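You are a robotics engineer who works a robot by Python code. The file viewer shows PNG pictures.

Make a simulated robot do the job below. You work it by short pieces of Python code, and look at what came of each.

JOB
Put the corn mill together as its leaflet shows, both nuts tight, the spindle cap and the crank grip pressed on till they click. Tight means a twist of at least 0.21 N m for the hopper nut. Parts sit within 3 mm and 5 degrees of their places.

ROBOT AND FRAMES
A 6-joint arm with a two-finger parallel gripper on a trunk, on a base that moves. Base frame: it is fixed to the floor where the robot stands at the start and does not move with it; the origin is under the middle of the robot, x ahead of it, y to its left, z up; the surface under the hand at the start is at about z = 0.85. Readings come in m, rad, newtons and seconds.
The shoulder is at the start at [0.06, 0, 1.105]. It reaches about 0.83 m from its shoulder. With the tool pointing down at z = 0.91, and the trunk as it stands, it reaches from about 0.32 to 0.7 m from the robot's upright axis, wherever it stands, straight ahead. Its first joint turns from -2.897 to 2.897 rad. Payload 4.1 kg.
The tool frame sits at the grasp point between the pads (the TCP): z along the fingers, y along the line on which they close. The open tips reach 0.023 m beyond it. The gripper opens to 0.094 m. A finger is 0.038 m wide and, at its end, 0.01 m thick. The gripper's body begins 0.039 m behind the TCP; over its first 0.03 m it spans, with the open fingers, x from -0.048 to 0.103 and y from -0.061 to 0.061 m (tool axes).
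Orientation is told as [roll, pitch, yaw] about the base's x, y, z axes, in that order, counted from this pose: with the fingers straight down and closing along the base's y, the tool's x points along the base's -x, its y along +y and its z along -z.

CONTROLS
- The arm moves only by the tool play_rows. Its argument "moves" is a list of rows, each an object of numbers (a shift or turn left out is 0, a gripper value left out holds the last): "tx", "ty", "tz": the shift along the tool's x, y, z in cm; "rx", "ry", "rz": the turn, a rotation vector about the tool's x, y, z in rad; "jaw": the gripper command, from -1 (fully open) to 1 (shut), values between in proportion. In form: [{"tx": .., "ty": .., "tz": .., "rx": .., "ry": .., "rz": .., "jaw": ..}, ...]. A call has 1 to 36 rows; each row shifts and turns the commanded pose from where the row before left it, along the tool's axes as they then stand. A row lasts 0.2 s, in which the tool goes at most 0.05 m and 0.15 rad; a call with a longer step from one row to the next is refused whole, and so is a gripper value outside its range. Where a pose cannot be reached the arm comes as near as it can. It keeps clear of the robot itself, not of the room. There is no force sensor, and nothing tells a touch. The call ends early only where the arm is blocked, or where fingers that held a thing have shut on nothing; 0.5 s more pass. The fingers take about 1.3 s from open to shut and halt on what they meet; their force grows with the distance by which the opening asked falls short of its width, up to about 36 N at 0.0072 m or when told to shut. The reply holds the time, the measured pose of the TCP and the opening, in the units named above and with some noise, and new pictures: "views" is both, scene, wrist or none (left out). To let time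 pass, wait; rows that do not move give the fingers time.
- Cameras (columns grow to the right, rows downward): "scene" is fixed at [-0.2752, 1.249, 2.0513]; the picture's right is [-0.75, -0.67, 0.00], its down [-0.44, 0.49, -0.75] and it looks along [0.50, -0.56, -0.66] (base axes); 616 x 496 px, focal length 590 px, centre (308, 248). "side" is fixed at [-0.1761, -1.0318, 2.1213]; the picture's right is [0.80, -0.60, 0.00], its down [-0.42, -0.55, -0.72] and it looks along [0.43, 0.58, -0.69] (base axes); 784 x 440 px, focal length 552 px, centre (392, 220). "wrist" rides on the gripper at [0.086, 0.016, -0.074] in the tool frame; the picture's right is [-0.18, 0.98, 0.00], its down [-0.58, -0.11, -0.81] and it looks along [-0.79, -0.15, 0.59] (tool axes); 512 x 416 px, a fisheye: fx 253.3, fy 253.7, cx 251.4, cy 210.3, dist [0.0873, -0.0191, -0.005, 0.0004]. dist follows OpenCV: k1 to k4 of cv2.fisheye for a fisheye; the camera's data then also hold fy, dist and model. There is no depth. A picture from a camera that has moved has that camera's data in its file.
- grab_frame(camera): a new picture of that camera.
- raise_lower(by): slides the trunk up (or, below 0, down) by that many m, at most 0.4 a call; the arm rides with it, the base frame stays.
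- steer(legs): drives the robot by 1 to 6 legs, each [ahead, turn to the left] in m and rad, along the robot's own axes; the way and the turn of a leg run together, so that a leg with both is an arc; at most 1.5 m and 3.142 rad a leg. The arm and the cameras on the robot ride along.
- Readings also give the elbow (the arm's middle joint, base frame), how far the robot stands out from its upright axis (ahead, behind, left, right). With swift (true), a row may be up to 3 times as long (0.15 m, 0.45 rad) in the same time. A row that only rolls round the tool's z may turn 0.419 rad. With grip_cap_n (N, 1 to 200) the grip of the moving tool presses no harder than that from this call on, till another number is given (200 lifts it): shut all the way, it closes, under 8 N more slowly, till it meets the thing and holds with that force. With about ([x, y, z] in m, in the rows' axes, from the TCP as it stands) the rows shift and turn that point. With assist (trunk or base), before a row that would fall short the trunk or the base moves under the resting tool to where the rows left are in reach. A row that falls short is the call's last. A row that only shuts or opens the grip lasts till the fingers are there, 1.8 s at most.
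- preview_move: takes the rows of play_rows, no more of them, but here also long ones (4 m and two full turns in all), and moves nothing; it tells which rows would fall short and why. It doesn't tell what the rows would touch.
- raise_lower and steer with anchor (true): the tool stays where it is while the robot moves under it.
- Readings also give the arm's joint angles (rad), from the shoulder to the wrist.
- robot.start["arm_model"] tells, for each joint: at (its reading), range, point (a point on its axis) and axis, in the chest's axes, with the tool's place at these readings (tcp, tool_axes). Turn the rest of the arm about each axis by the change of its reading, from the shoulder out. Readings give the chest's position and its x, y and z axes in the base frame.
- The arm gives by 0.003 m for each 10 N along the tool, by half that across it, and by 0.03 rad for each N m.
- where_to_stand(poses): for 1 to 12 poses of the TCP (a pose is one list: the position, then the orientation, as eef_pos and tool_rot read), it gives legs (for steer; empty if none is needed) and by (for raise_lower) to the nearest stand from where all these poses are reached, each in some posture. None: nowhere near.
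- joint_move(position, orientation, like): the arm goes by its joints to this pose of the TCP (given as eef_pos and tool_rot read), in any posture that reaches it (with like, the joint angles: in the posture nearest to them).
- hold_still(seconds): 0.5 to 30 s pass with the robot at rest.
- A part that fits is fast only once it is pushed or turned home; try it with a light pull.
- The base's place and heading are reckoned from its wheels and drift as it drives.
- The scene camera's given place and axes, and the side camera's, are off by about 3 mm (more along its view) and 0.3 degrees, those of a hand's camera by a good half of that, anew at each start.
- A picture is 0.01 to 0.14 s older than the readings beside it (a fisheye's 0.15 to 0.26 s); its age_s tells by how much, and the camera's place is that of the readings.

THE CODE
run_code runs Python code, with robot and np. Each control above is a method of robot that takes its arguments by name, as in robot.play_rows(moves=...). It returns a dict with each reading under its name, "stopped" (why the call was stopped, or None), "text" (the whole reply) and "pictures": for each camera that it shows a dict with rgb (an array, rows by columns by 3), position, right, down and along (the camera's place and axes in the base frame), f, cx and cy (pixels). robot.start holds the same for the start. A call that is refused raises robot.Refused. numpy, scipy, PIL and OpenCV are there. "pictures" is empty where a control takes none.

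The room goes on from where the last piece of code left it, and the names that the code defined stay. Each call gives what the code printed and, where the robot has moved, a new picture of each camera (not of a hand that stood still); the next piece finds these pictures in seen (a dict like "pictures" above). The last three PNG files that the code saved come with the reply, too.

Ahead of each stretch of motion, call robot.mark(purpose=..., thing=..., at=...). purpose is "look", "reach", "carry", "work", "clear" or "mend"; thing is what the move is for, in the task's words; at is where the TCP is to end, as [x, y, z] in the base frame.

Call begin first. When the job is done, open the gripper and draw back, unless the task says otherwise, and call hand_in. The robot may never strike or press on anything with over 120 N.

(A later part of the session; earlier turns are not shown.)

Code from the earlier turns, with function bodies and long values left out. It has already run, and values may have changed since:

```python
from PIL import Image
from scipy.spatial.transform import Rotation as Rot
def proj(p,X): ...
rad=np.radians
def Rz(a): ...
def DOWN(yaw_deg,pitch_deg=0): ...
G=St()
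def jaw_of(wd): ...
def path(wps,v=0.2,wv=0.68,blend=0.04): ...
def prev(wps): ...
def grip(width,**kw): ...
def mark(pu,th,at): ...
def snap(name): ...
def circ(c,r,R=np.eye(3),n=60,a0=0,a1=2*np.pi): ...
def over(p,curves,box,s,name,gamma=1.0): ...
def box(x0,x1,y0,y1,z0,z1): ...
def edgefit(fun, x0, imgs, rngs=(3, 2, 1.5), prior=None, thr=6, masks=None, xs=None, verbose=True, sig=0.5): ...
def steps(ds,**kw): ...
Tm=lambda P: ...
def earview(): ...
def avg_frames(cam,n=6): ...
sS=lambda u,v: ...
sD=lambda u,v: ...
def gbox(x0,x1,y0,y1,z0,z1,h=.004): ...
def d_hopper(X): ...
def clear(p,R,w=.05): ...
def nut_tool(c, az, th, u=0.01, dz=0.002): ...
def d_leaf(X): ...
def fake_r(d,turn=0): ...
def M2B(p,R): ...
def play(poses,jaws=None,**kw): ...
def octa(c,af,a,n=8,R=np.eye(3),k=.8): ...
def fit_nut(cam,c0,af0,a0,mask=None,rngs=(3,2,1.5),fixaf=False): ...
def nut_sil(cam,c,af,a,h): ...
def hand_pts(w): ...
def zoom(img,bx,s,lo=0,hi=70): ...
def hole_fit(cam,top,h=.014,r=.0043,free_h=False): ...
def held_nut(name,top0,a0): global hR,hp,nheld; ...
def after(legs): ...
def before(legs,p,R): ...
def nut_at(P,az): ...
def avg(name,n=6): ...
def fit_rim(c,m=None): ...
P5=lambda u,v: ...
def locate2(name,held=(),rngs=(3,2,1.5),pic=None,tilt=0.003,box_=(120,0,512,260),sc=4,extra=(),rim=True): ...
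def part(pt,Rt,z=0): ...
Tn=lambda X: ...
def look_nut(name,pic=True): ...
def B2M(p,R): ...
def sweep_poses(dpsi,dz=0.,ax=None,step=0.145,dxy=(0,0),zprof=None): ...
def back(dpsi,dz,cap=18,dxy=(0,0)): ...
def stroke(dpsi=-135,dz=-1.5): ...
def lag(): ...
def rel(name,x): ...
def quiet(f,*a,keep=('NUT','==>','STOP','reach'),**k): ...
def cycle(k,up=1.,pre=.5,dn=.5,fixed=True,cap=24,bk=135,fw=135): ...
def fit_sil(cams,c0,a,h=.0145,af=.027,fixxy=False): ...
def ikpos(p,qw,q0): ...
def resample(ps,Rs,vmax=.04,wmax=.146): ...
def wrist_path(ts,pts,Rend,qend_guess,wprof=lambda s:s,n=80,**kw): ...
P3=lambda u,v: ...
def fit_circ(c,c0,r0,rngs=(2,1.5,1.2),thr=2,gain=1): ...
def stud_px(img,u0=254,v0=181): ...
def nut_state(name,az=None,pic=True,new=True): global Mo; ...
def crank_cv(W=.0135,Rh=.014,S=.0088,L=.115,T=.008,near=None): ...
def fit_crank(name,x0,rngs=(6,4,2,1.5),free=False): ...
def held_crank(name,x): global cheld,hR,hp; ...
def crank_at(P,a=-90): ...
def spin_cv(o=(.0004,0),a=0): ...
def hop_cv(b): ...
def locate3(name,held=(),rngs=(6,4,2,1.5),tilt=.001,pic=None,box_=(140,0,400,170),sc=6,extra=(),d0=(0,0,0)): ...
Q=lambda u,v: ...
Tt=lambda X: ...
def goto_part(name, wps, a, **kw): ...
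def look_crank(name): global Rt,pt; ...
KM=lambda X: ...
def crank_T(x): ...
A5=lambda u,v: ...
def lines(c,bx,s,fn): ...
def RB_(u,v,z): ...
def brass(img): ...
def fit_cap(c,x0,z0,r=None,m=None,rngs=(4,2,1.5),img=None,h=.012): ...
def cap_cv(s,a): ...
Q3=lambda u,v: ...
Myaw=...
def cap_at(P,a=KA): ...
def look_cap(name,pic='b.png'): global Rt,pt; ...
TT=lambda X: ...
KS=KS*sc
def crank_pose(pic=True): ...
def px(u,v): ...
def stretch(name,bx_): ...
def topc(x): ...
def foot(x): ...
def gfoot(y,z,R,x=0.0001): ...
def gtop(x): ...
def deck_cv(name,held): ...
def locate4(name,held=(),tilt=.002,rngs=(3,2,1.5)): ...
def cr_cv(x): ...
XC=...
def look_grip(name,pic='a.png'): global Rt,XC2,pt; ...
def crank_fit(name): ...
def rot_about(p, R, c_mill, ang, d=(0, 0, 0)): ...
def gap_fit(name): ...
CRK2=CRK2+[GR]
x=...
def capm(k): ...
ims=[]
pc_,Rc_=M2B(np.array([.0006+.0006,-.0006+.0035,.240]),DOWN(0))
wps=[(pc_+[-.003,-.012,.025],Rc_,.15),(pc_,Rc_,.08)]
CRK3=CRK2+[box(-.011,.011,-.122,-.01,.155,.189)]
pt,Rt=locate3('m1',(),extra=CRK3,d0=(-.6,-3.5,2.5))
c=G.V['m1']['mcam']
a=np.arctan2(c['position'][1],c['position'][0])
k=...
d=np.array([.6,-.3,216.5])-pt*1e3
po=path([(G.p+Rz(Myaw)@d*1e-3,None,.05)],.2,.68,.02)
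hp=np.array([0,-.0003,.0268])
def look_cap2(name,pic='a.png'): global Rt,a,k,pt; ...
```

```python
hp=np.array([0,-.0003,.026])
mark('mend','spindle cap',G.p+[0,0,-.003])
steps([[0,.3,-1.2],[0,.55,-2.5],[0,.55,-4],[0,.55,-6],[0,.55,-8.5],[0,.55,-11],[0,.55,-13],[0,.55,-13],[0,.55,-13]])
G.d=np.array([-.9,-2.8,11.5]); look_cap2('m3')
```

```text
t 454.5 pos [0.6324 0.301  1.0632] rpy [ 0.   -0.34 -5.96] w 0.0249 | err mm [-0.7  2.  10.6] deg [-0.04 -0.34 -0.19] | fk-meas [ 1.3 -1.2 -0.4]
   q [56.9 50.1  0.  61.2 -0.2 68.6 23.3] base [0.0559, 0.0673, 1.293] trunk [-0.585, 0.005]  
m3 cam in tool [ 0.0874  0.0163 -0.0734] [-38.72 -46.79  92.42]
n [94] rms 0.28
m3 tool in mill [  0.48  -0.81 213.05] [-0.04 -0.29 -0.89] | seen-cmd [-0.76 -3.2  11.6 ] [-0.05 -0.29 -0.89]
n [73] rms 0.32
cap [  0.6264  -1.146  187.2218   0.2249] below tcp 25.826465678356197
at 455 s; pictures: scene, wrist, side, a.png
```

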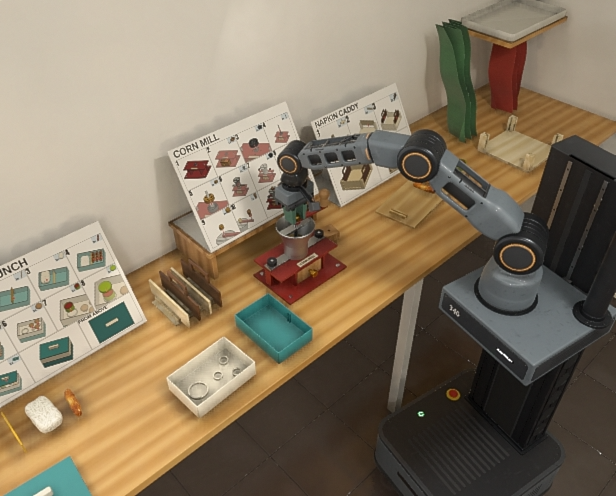

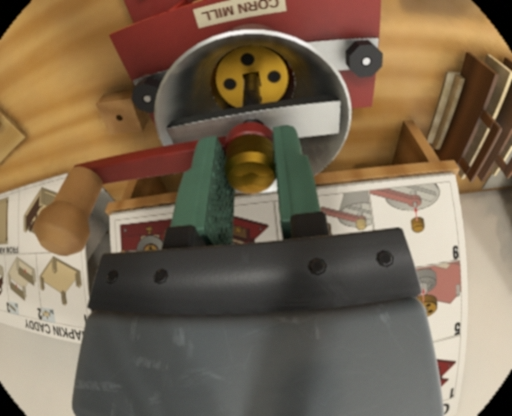

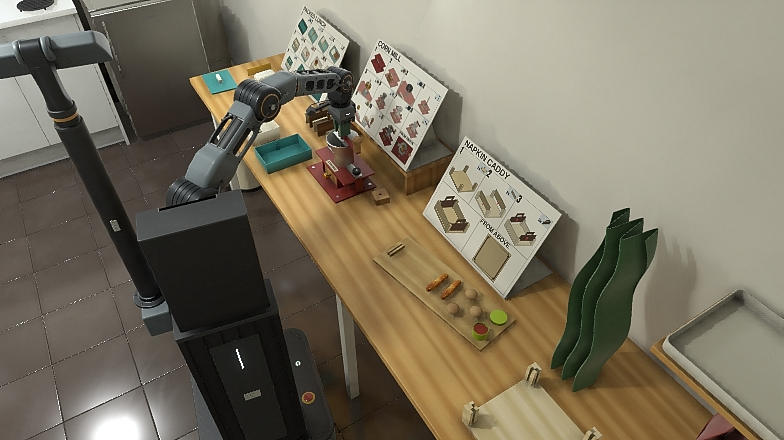

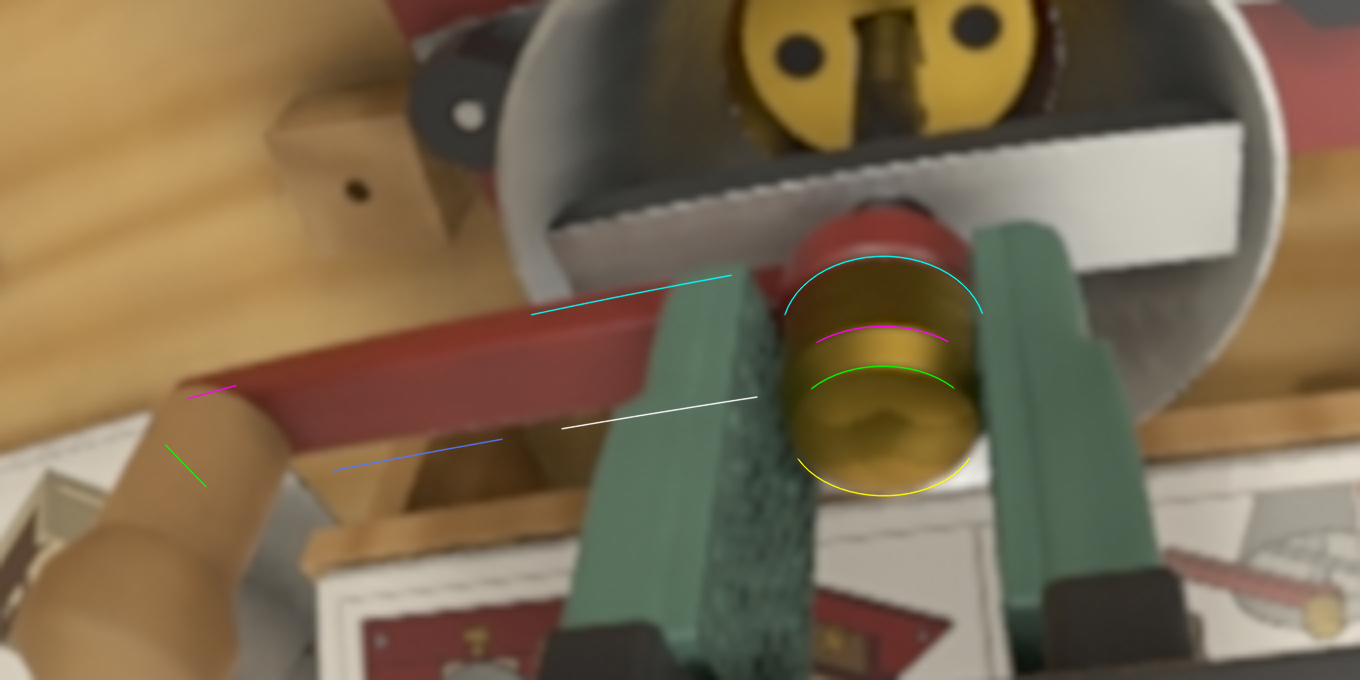

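```python
steps([[0,0,4],[0,0,8],[0,0,10.5],[0,0,12],[0,0,13],[0,0,13],[0,0,13]])
G.d=np.array([-.7,-3,1]); look_cap2('m4')
```

```text
t 456.7 pos [0.6333 0.3007 1.0665] rpy [-0.11 -0.11 -6.02] w 0.0249 | err mm [0.2 1.7 0.9] deg [-0.13 -0.1  -0.25] | fk-meas [-1.1 -0.6  0. ]
   q [56.9 49.5  0.  61.6 -0.2 68.9 23.3] base [0.0559, 0.0673, 1.293] trunk [-0.585, 0.005]  
m4 cam in tool [ 0.0885  0.0167 -0.0735] [-38.87 -46.87  92.28]
n [93] rms 0.29
m4 tool in mill [  0.74  -0.74 215.27] [-0.16 -0.04 -0.94] | seen-cmd [-0.5  -3.13  0.83] [-0.16 -0.04 -0.94]
n [74] rms 0.34
cap [  0.5985  -0.844  189.8842   0.3341] below tcp 25.387811719534305
at 457 s; pictures: scene, wrist, side, a.png
```

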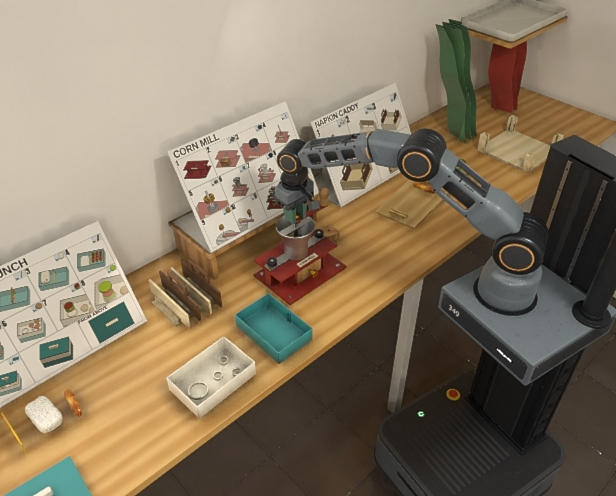

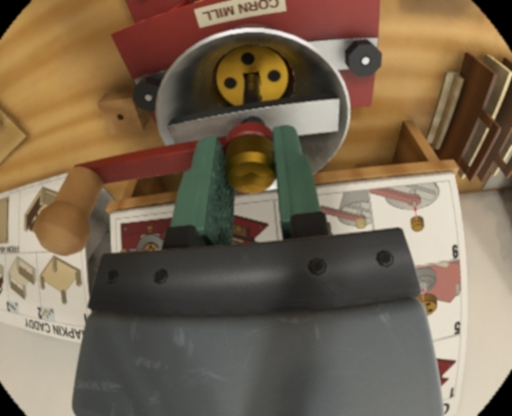

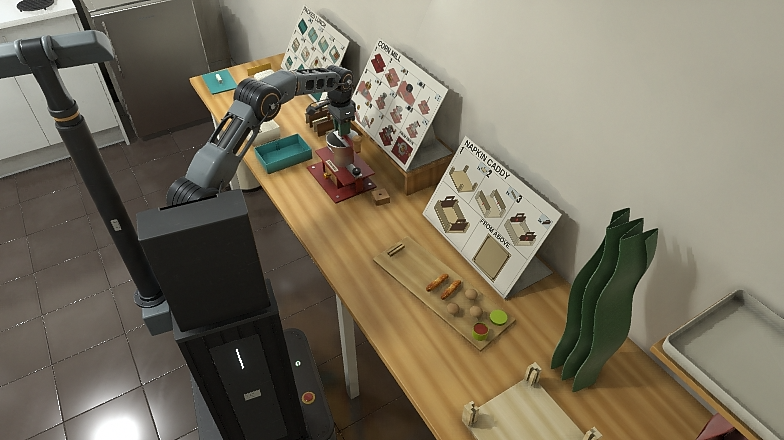

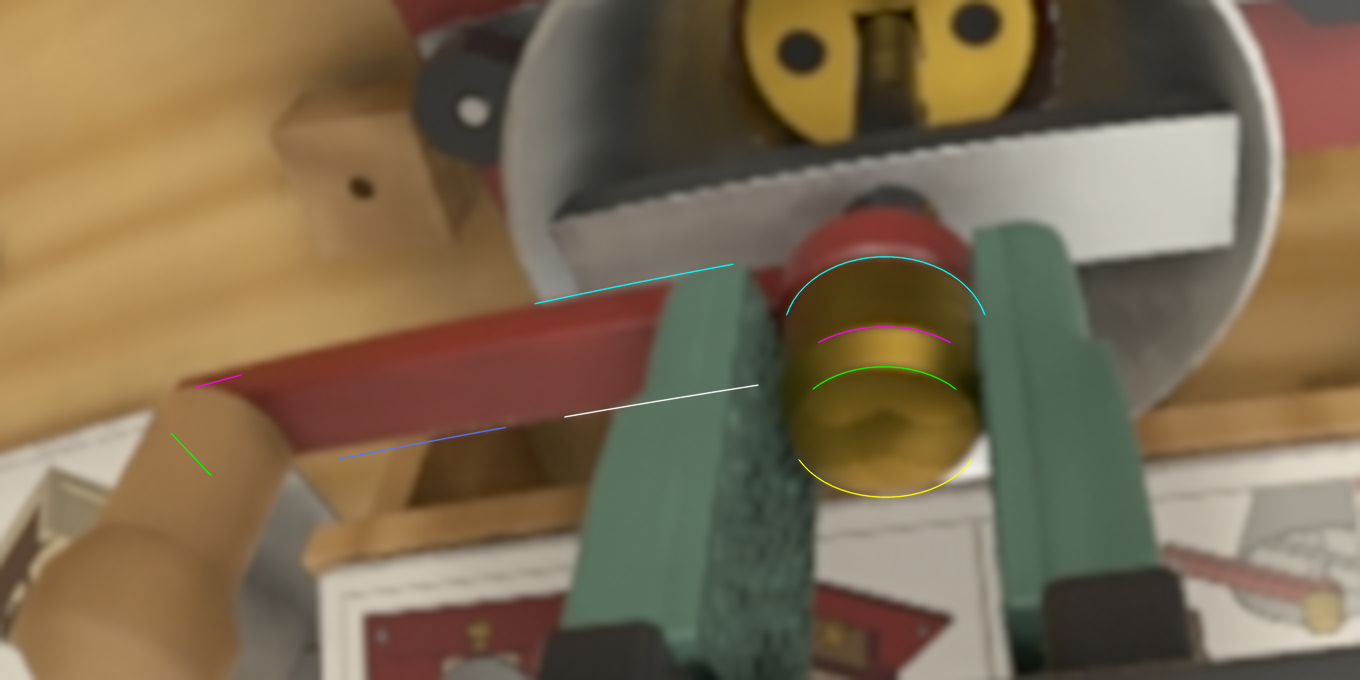

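```python
pe=G.p+Rz(Myaw)@np.array([-.10,-.04,.09])
mark('clear','spindle cap',pe)
steps([[0,0,-2.2],[0,0,-4.2]])
grip(.05)
wps=[(G.p+[0,0,.04],None,.09),(pe,None,.15)]; prev(wps)
po=path(wps,.2,.68,.03); play(po+[po[-1]],[None]*3+[-1]*(len(po)-2))
snap('f2'); avg('f2',10)
locate3('f2',(),extra=CRK2,d0=(-.7,-3.5,2.3)); pt,Rt=locate4('f2',()); c=G.V['f2']['mcam']
over(c,cr_cv(XC),(130,20,420,230),5,'b.png',gamma=.8)
crank_pose()
```

```text
t 457.3 pos [0.6337 0.3009 1.0635] rpy [-0.11 -0.11 -6.02] w 0.0249 | err mm [0.6 1.9 2.1] deg [-0.13 -0.1  -0.25] | fk-meas [-0.9 -0.2  1.3]
   q [56.9 49.7  0.  61.6 -0.1 68.6 23.2] base [0.0559, 0.0673, 1.293] trunk [-0.585, 0.005]  
t 458.7 pos [0.6338 0.3008 1.0634] rpy [-0.11  0.   -6.02] w 0.0497 | err mm [0.7 1.8 2. ] deg [-0.11  0.01 -0.25] | fk-meas [-1.1 -0.3  0.9]
   q [56.9 49.8  0.  61.5 -0.1 68.7 23.2] base [0.0559, 0.0673, 1.293] trunk [-0.585, 0.005]  
every row is in reach
t 461.0 pos [0.529  0.2701 1.1565] rpy [ 0.   -0.17 -6.02] w 0.0934 | err mm [-0.6  0.9  0.9] deg [-0.02 -0.17 -0.25] | fk-meas [-1.3  0.4  0.5]
   q [56.6 22.8  0.  89.7 -0.1 67.4 23.6] base [0.0559, 0.0673, 1.293] trunk [-0.585, 0.005]  
f2 cam in tool [ 0.0874  0.0159 -0.074 ] [-38.78 -46.85  92.26]
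n [71] rms 0.25
f2 tool in mill [-100.99  -42.76  308.71] [ 0.01 -0.16  0.82] | seen-cmd [-2.23 -5.15  4.26] [ 0.01 -0.16  0.82]
n [290] rms 0.25
f2 tool in mill [-100.79  -40.93  307.03] [ 0.1  -0.17 -0.24] | seen-cmd [-2.04 -3.32  2.58] [ 0.1  -0.17 -0.24]
at 461 s; pictures: scene, wrist, side, b.png, a.png, c.png
```

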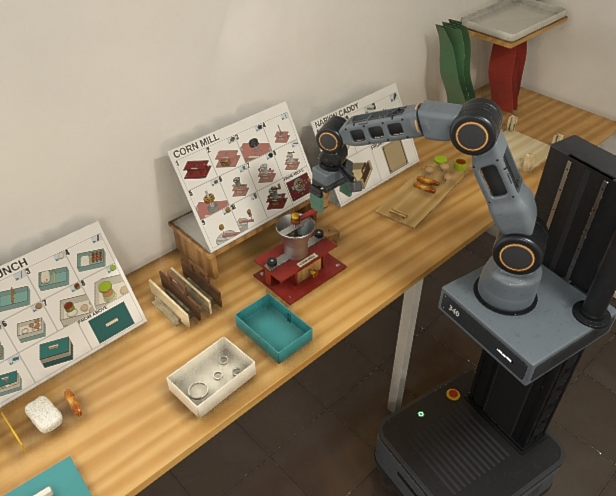

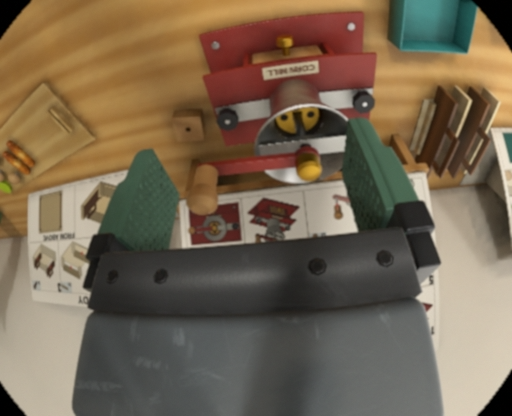

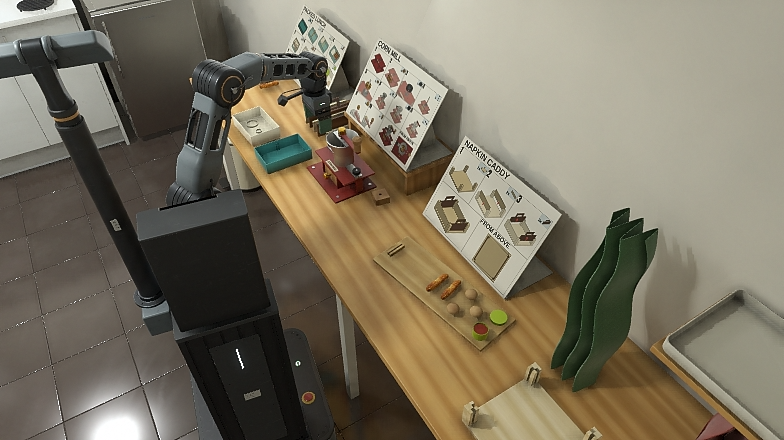

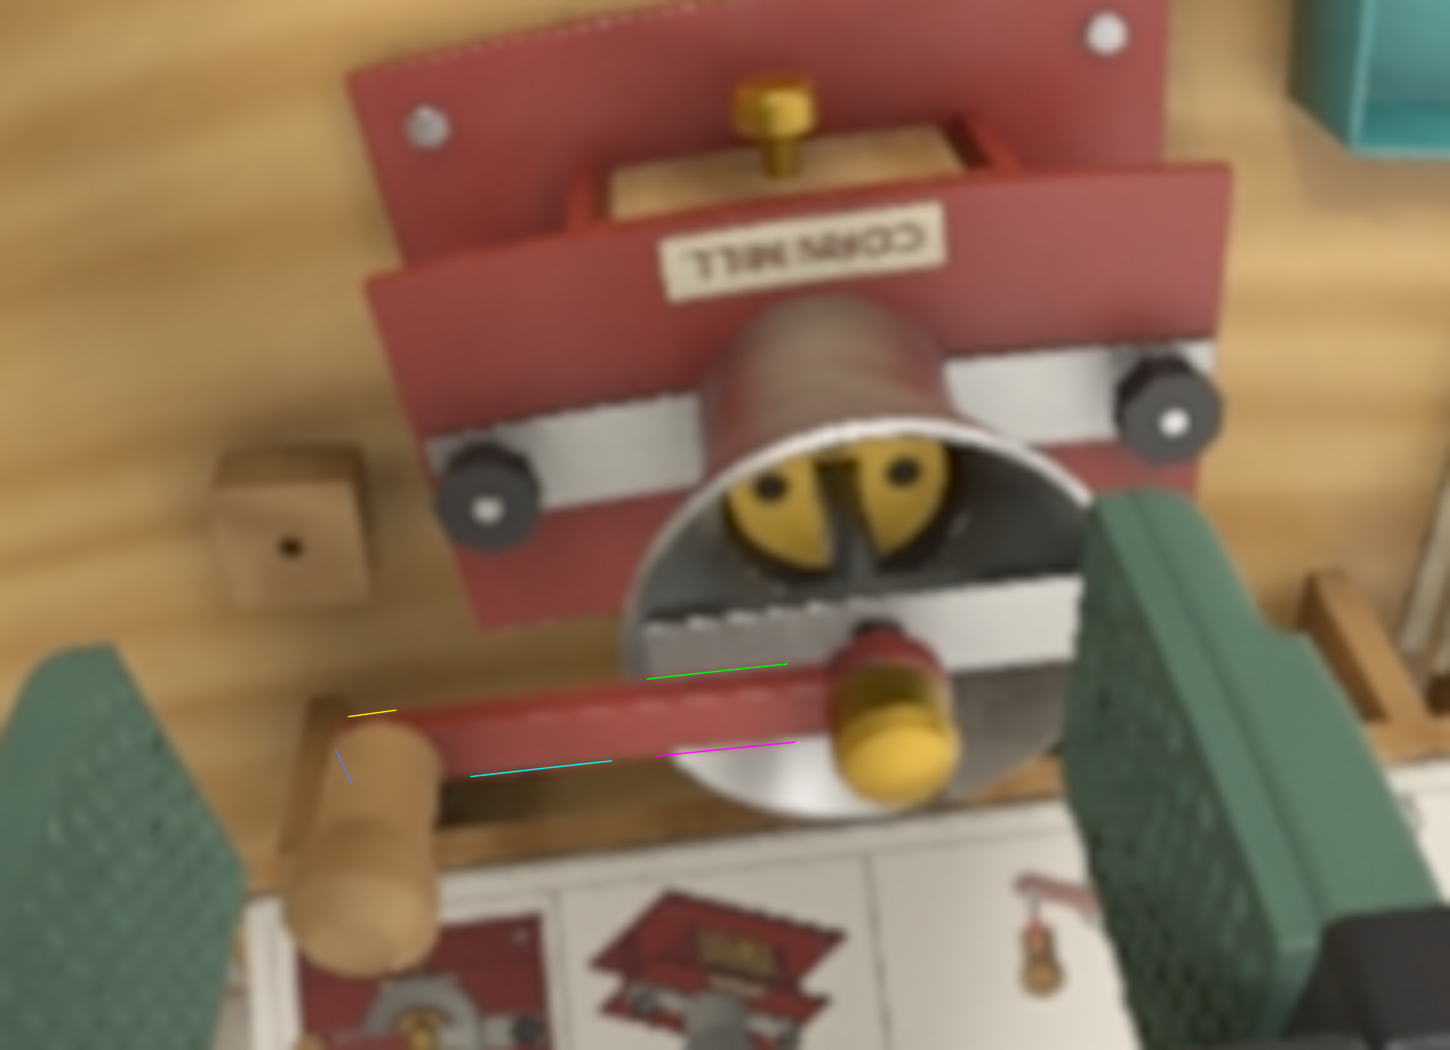

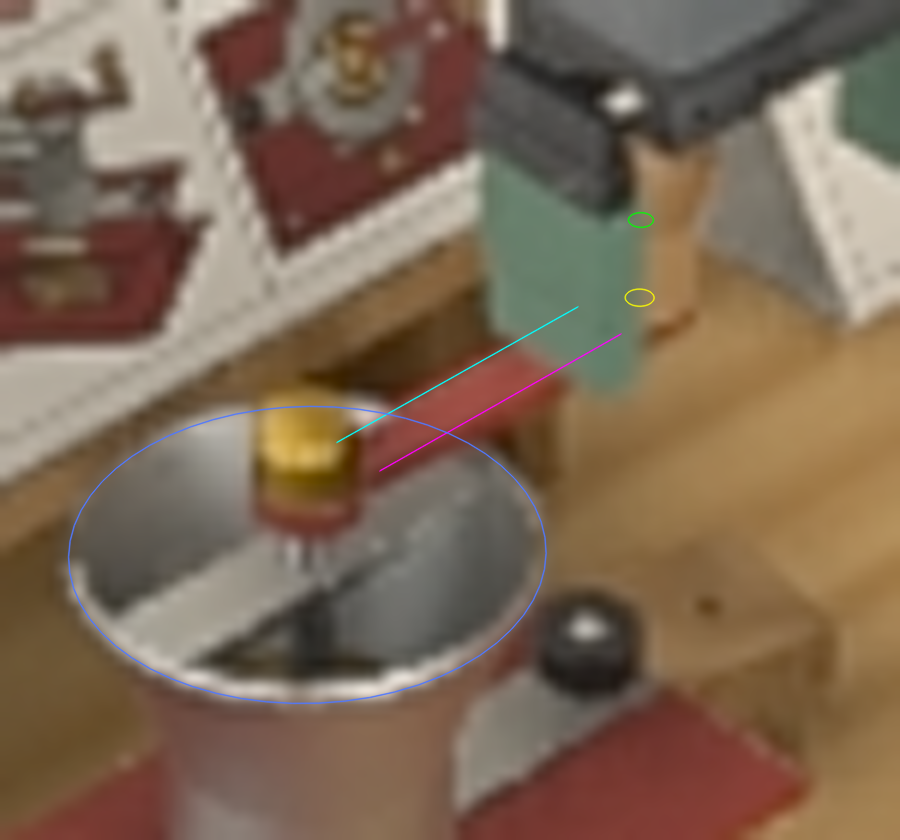

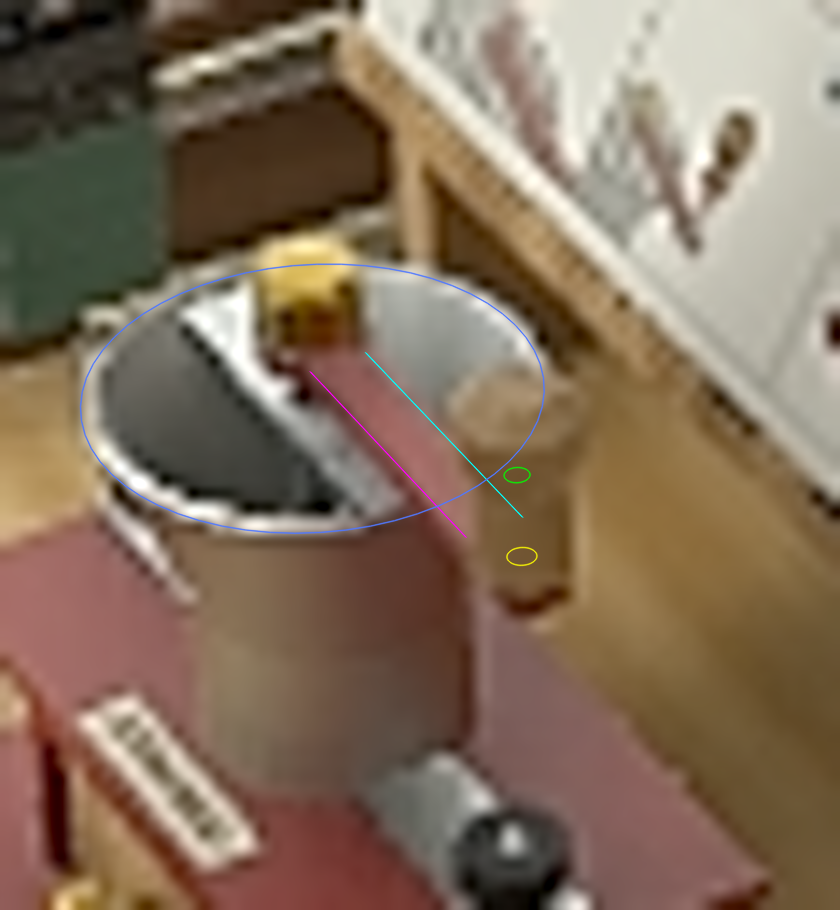

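```python
import time; time.sleep(2)
snap('f3'); avg('f3',10); G.V['f3']['mcam']=dict(G.V['f2']['mcam'],rgb=G.V['f3']['rgb']); locate4('f3',()); c=G.V['f3']['mcam']
x=edgefit(lambda x:[[proj(c,X) for X in cr_cv([x[0],XC[1],x[1],XC[3],XC[4]])[:3]]],[XC[0],XC[2]],[c['rgb']],rngs=(3,2,1.5),thr=3); print('crank hub top, sag',x*[1e3,57.3])
def grip_cv(x,g,c):
    R=Rz(rad(-90)+XC[1])@Rot.from_rotvec([0,x[1],0]).as_matrix(); o=np.array([.0005,-.0004,x[0]])
    return [o+X@R.T for X in (circ([.1097,0,g],.0122),circ([.1097,0,g+.05],.009))]
a=np.arctan2(c['position'][1],c['position'][0])
over(c,grip_cv(x,.0007,c)+capm(np.array([.0006,-.0008,.1873,0]))[:4],(175,135,335,220),8,'a.png',gamma=.8)
s0=robot.start['pictures']
Image.fromarray(np.hstack([s0['scene']['rgb'],np.uint8(avg_frames('scene',3))])).save('b.png')
if 'side' in s0: Image.fromarray(np.vstack([s0['side']['rgb'],np.uint8(avg_frames('side',3))])).save('c.png')
```

```text
f3 cam in tool [ 0.0874  0.0159 -0.074 ] [-38.78 -46.85  92.26]
n [294] rms 0.25
f3 tool in mill [-100.77  -40.95  307.02] [ 0.1  -0.16 -0.24] | seen-cmd [-2.02 -3.34  2.58] [ 0.1  -0.16 -0.24]
n [44] rms 0.31
crank hub top, sag [188.0441   2.2047]
at 461 s; pictures: a.png, b.png, c.png
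```

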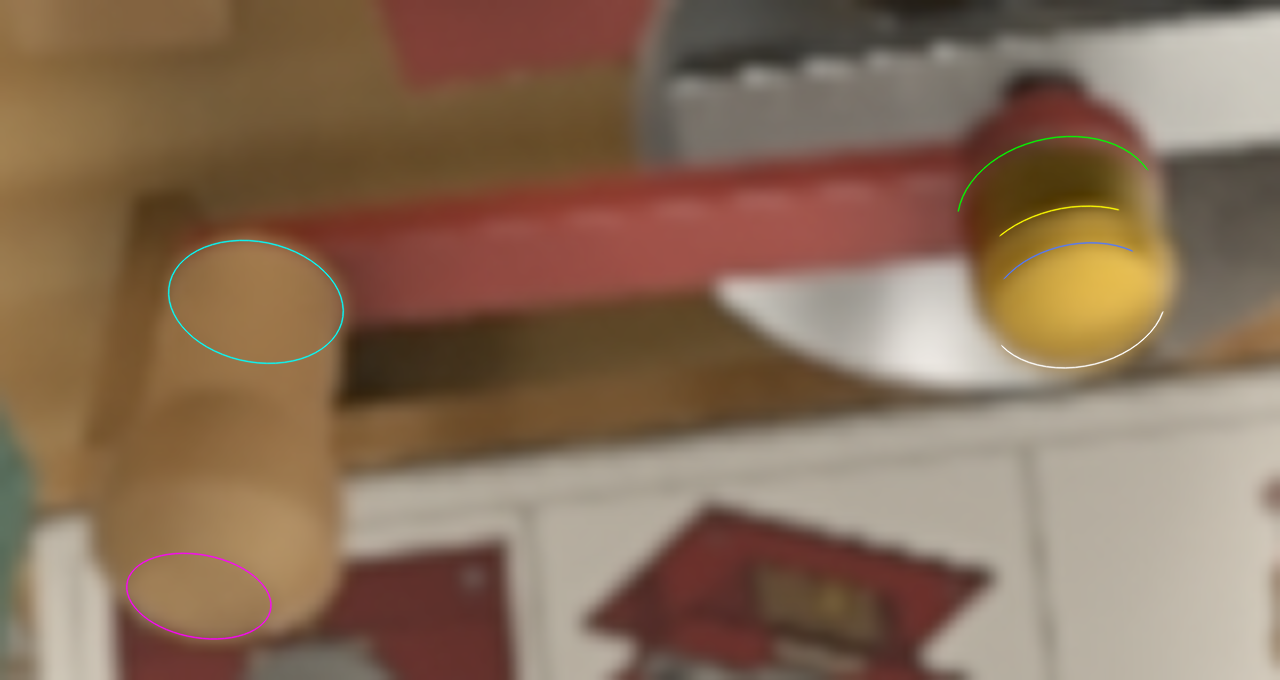

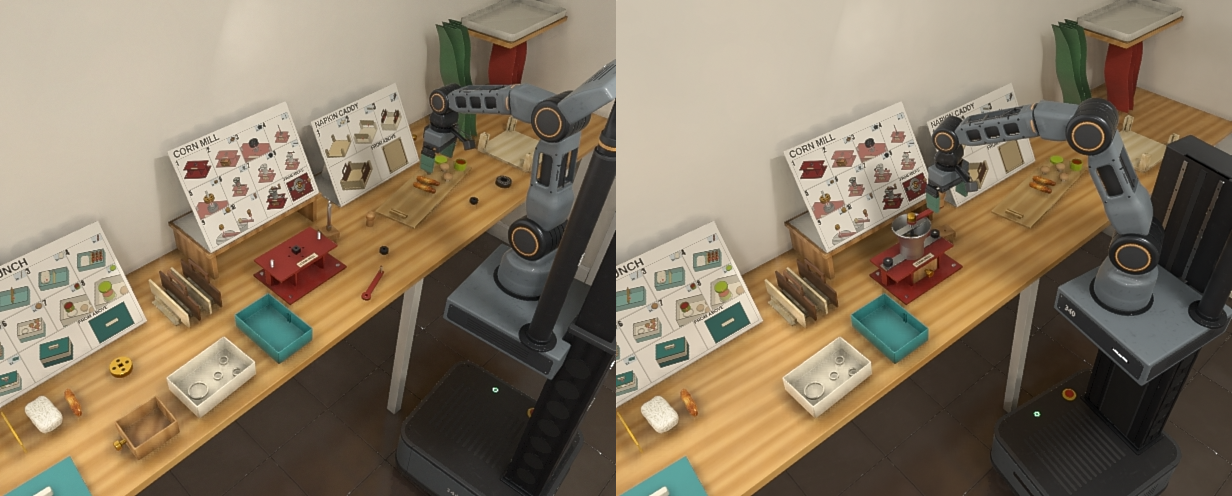

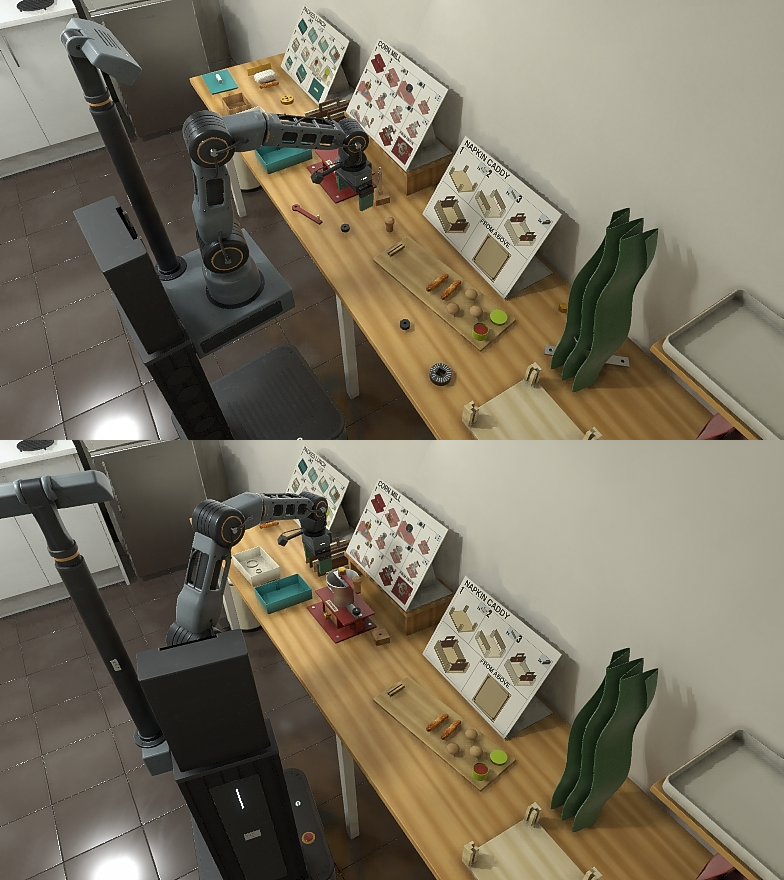

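Request:
hand_in()

```text
Handed in.
```

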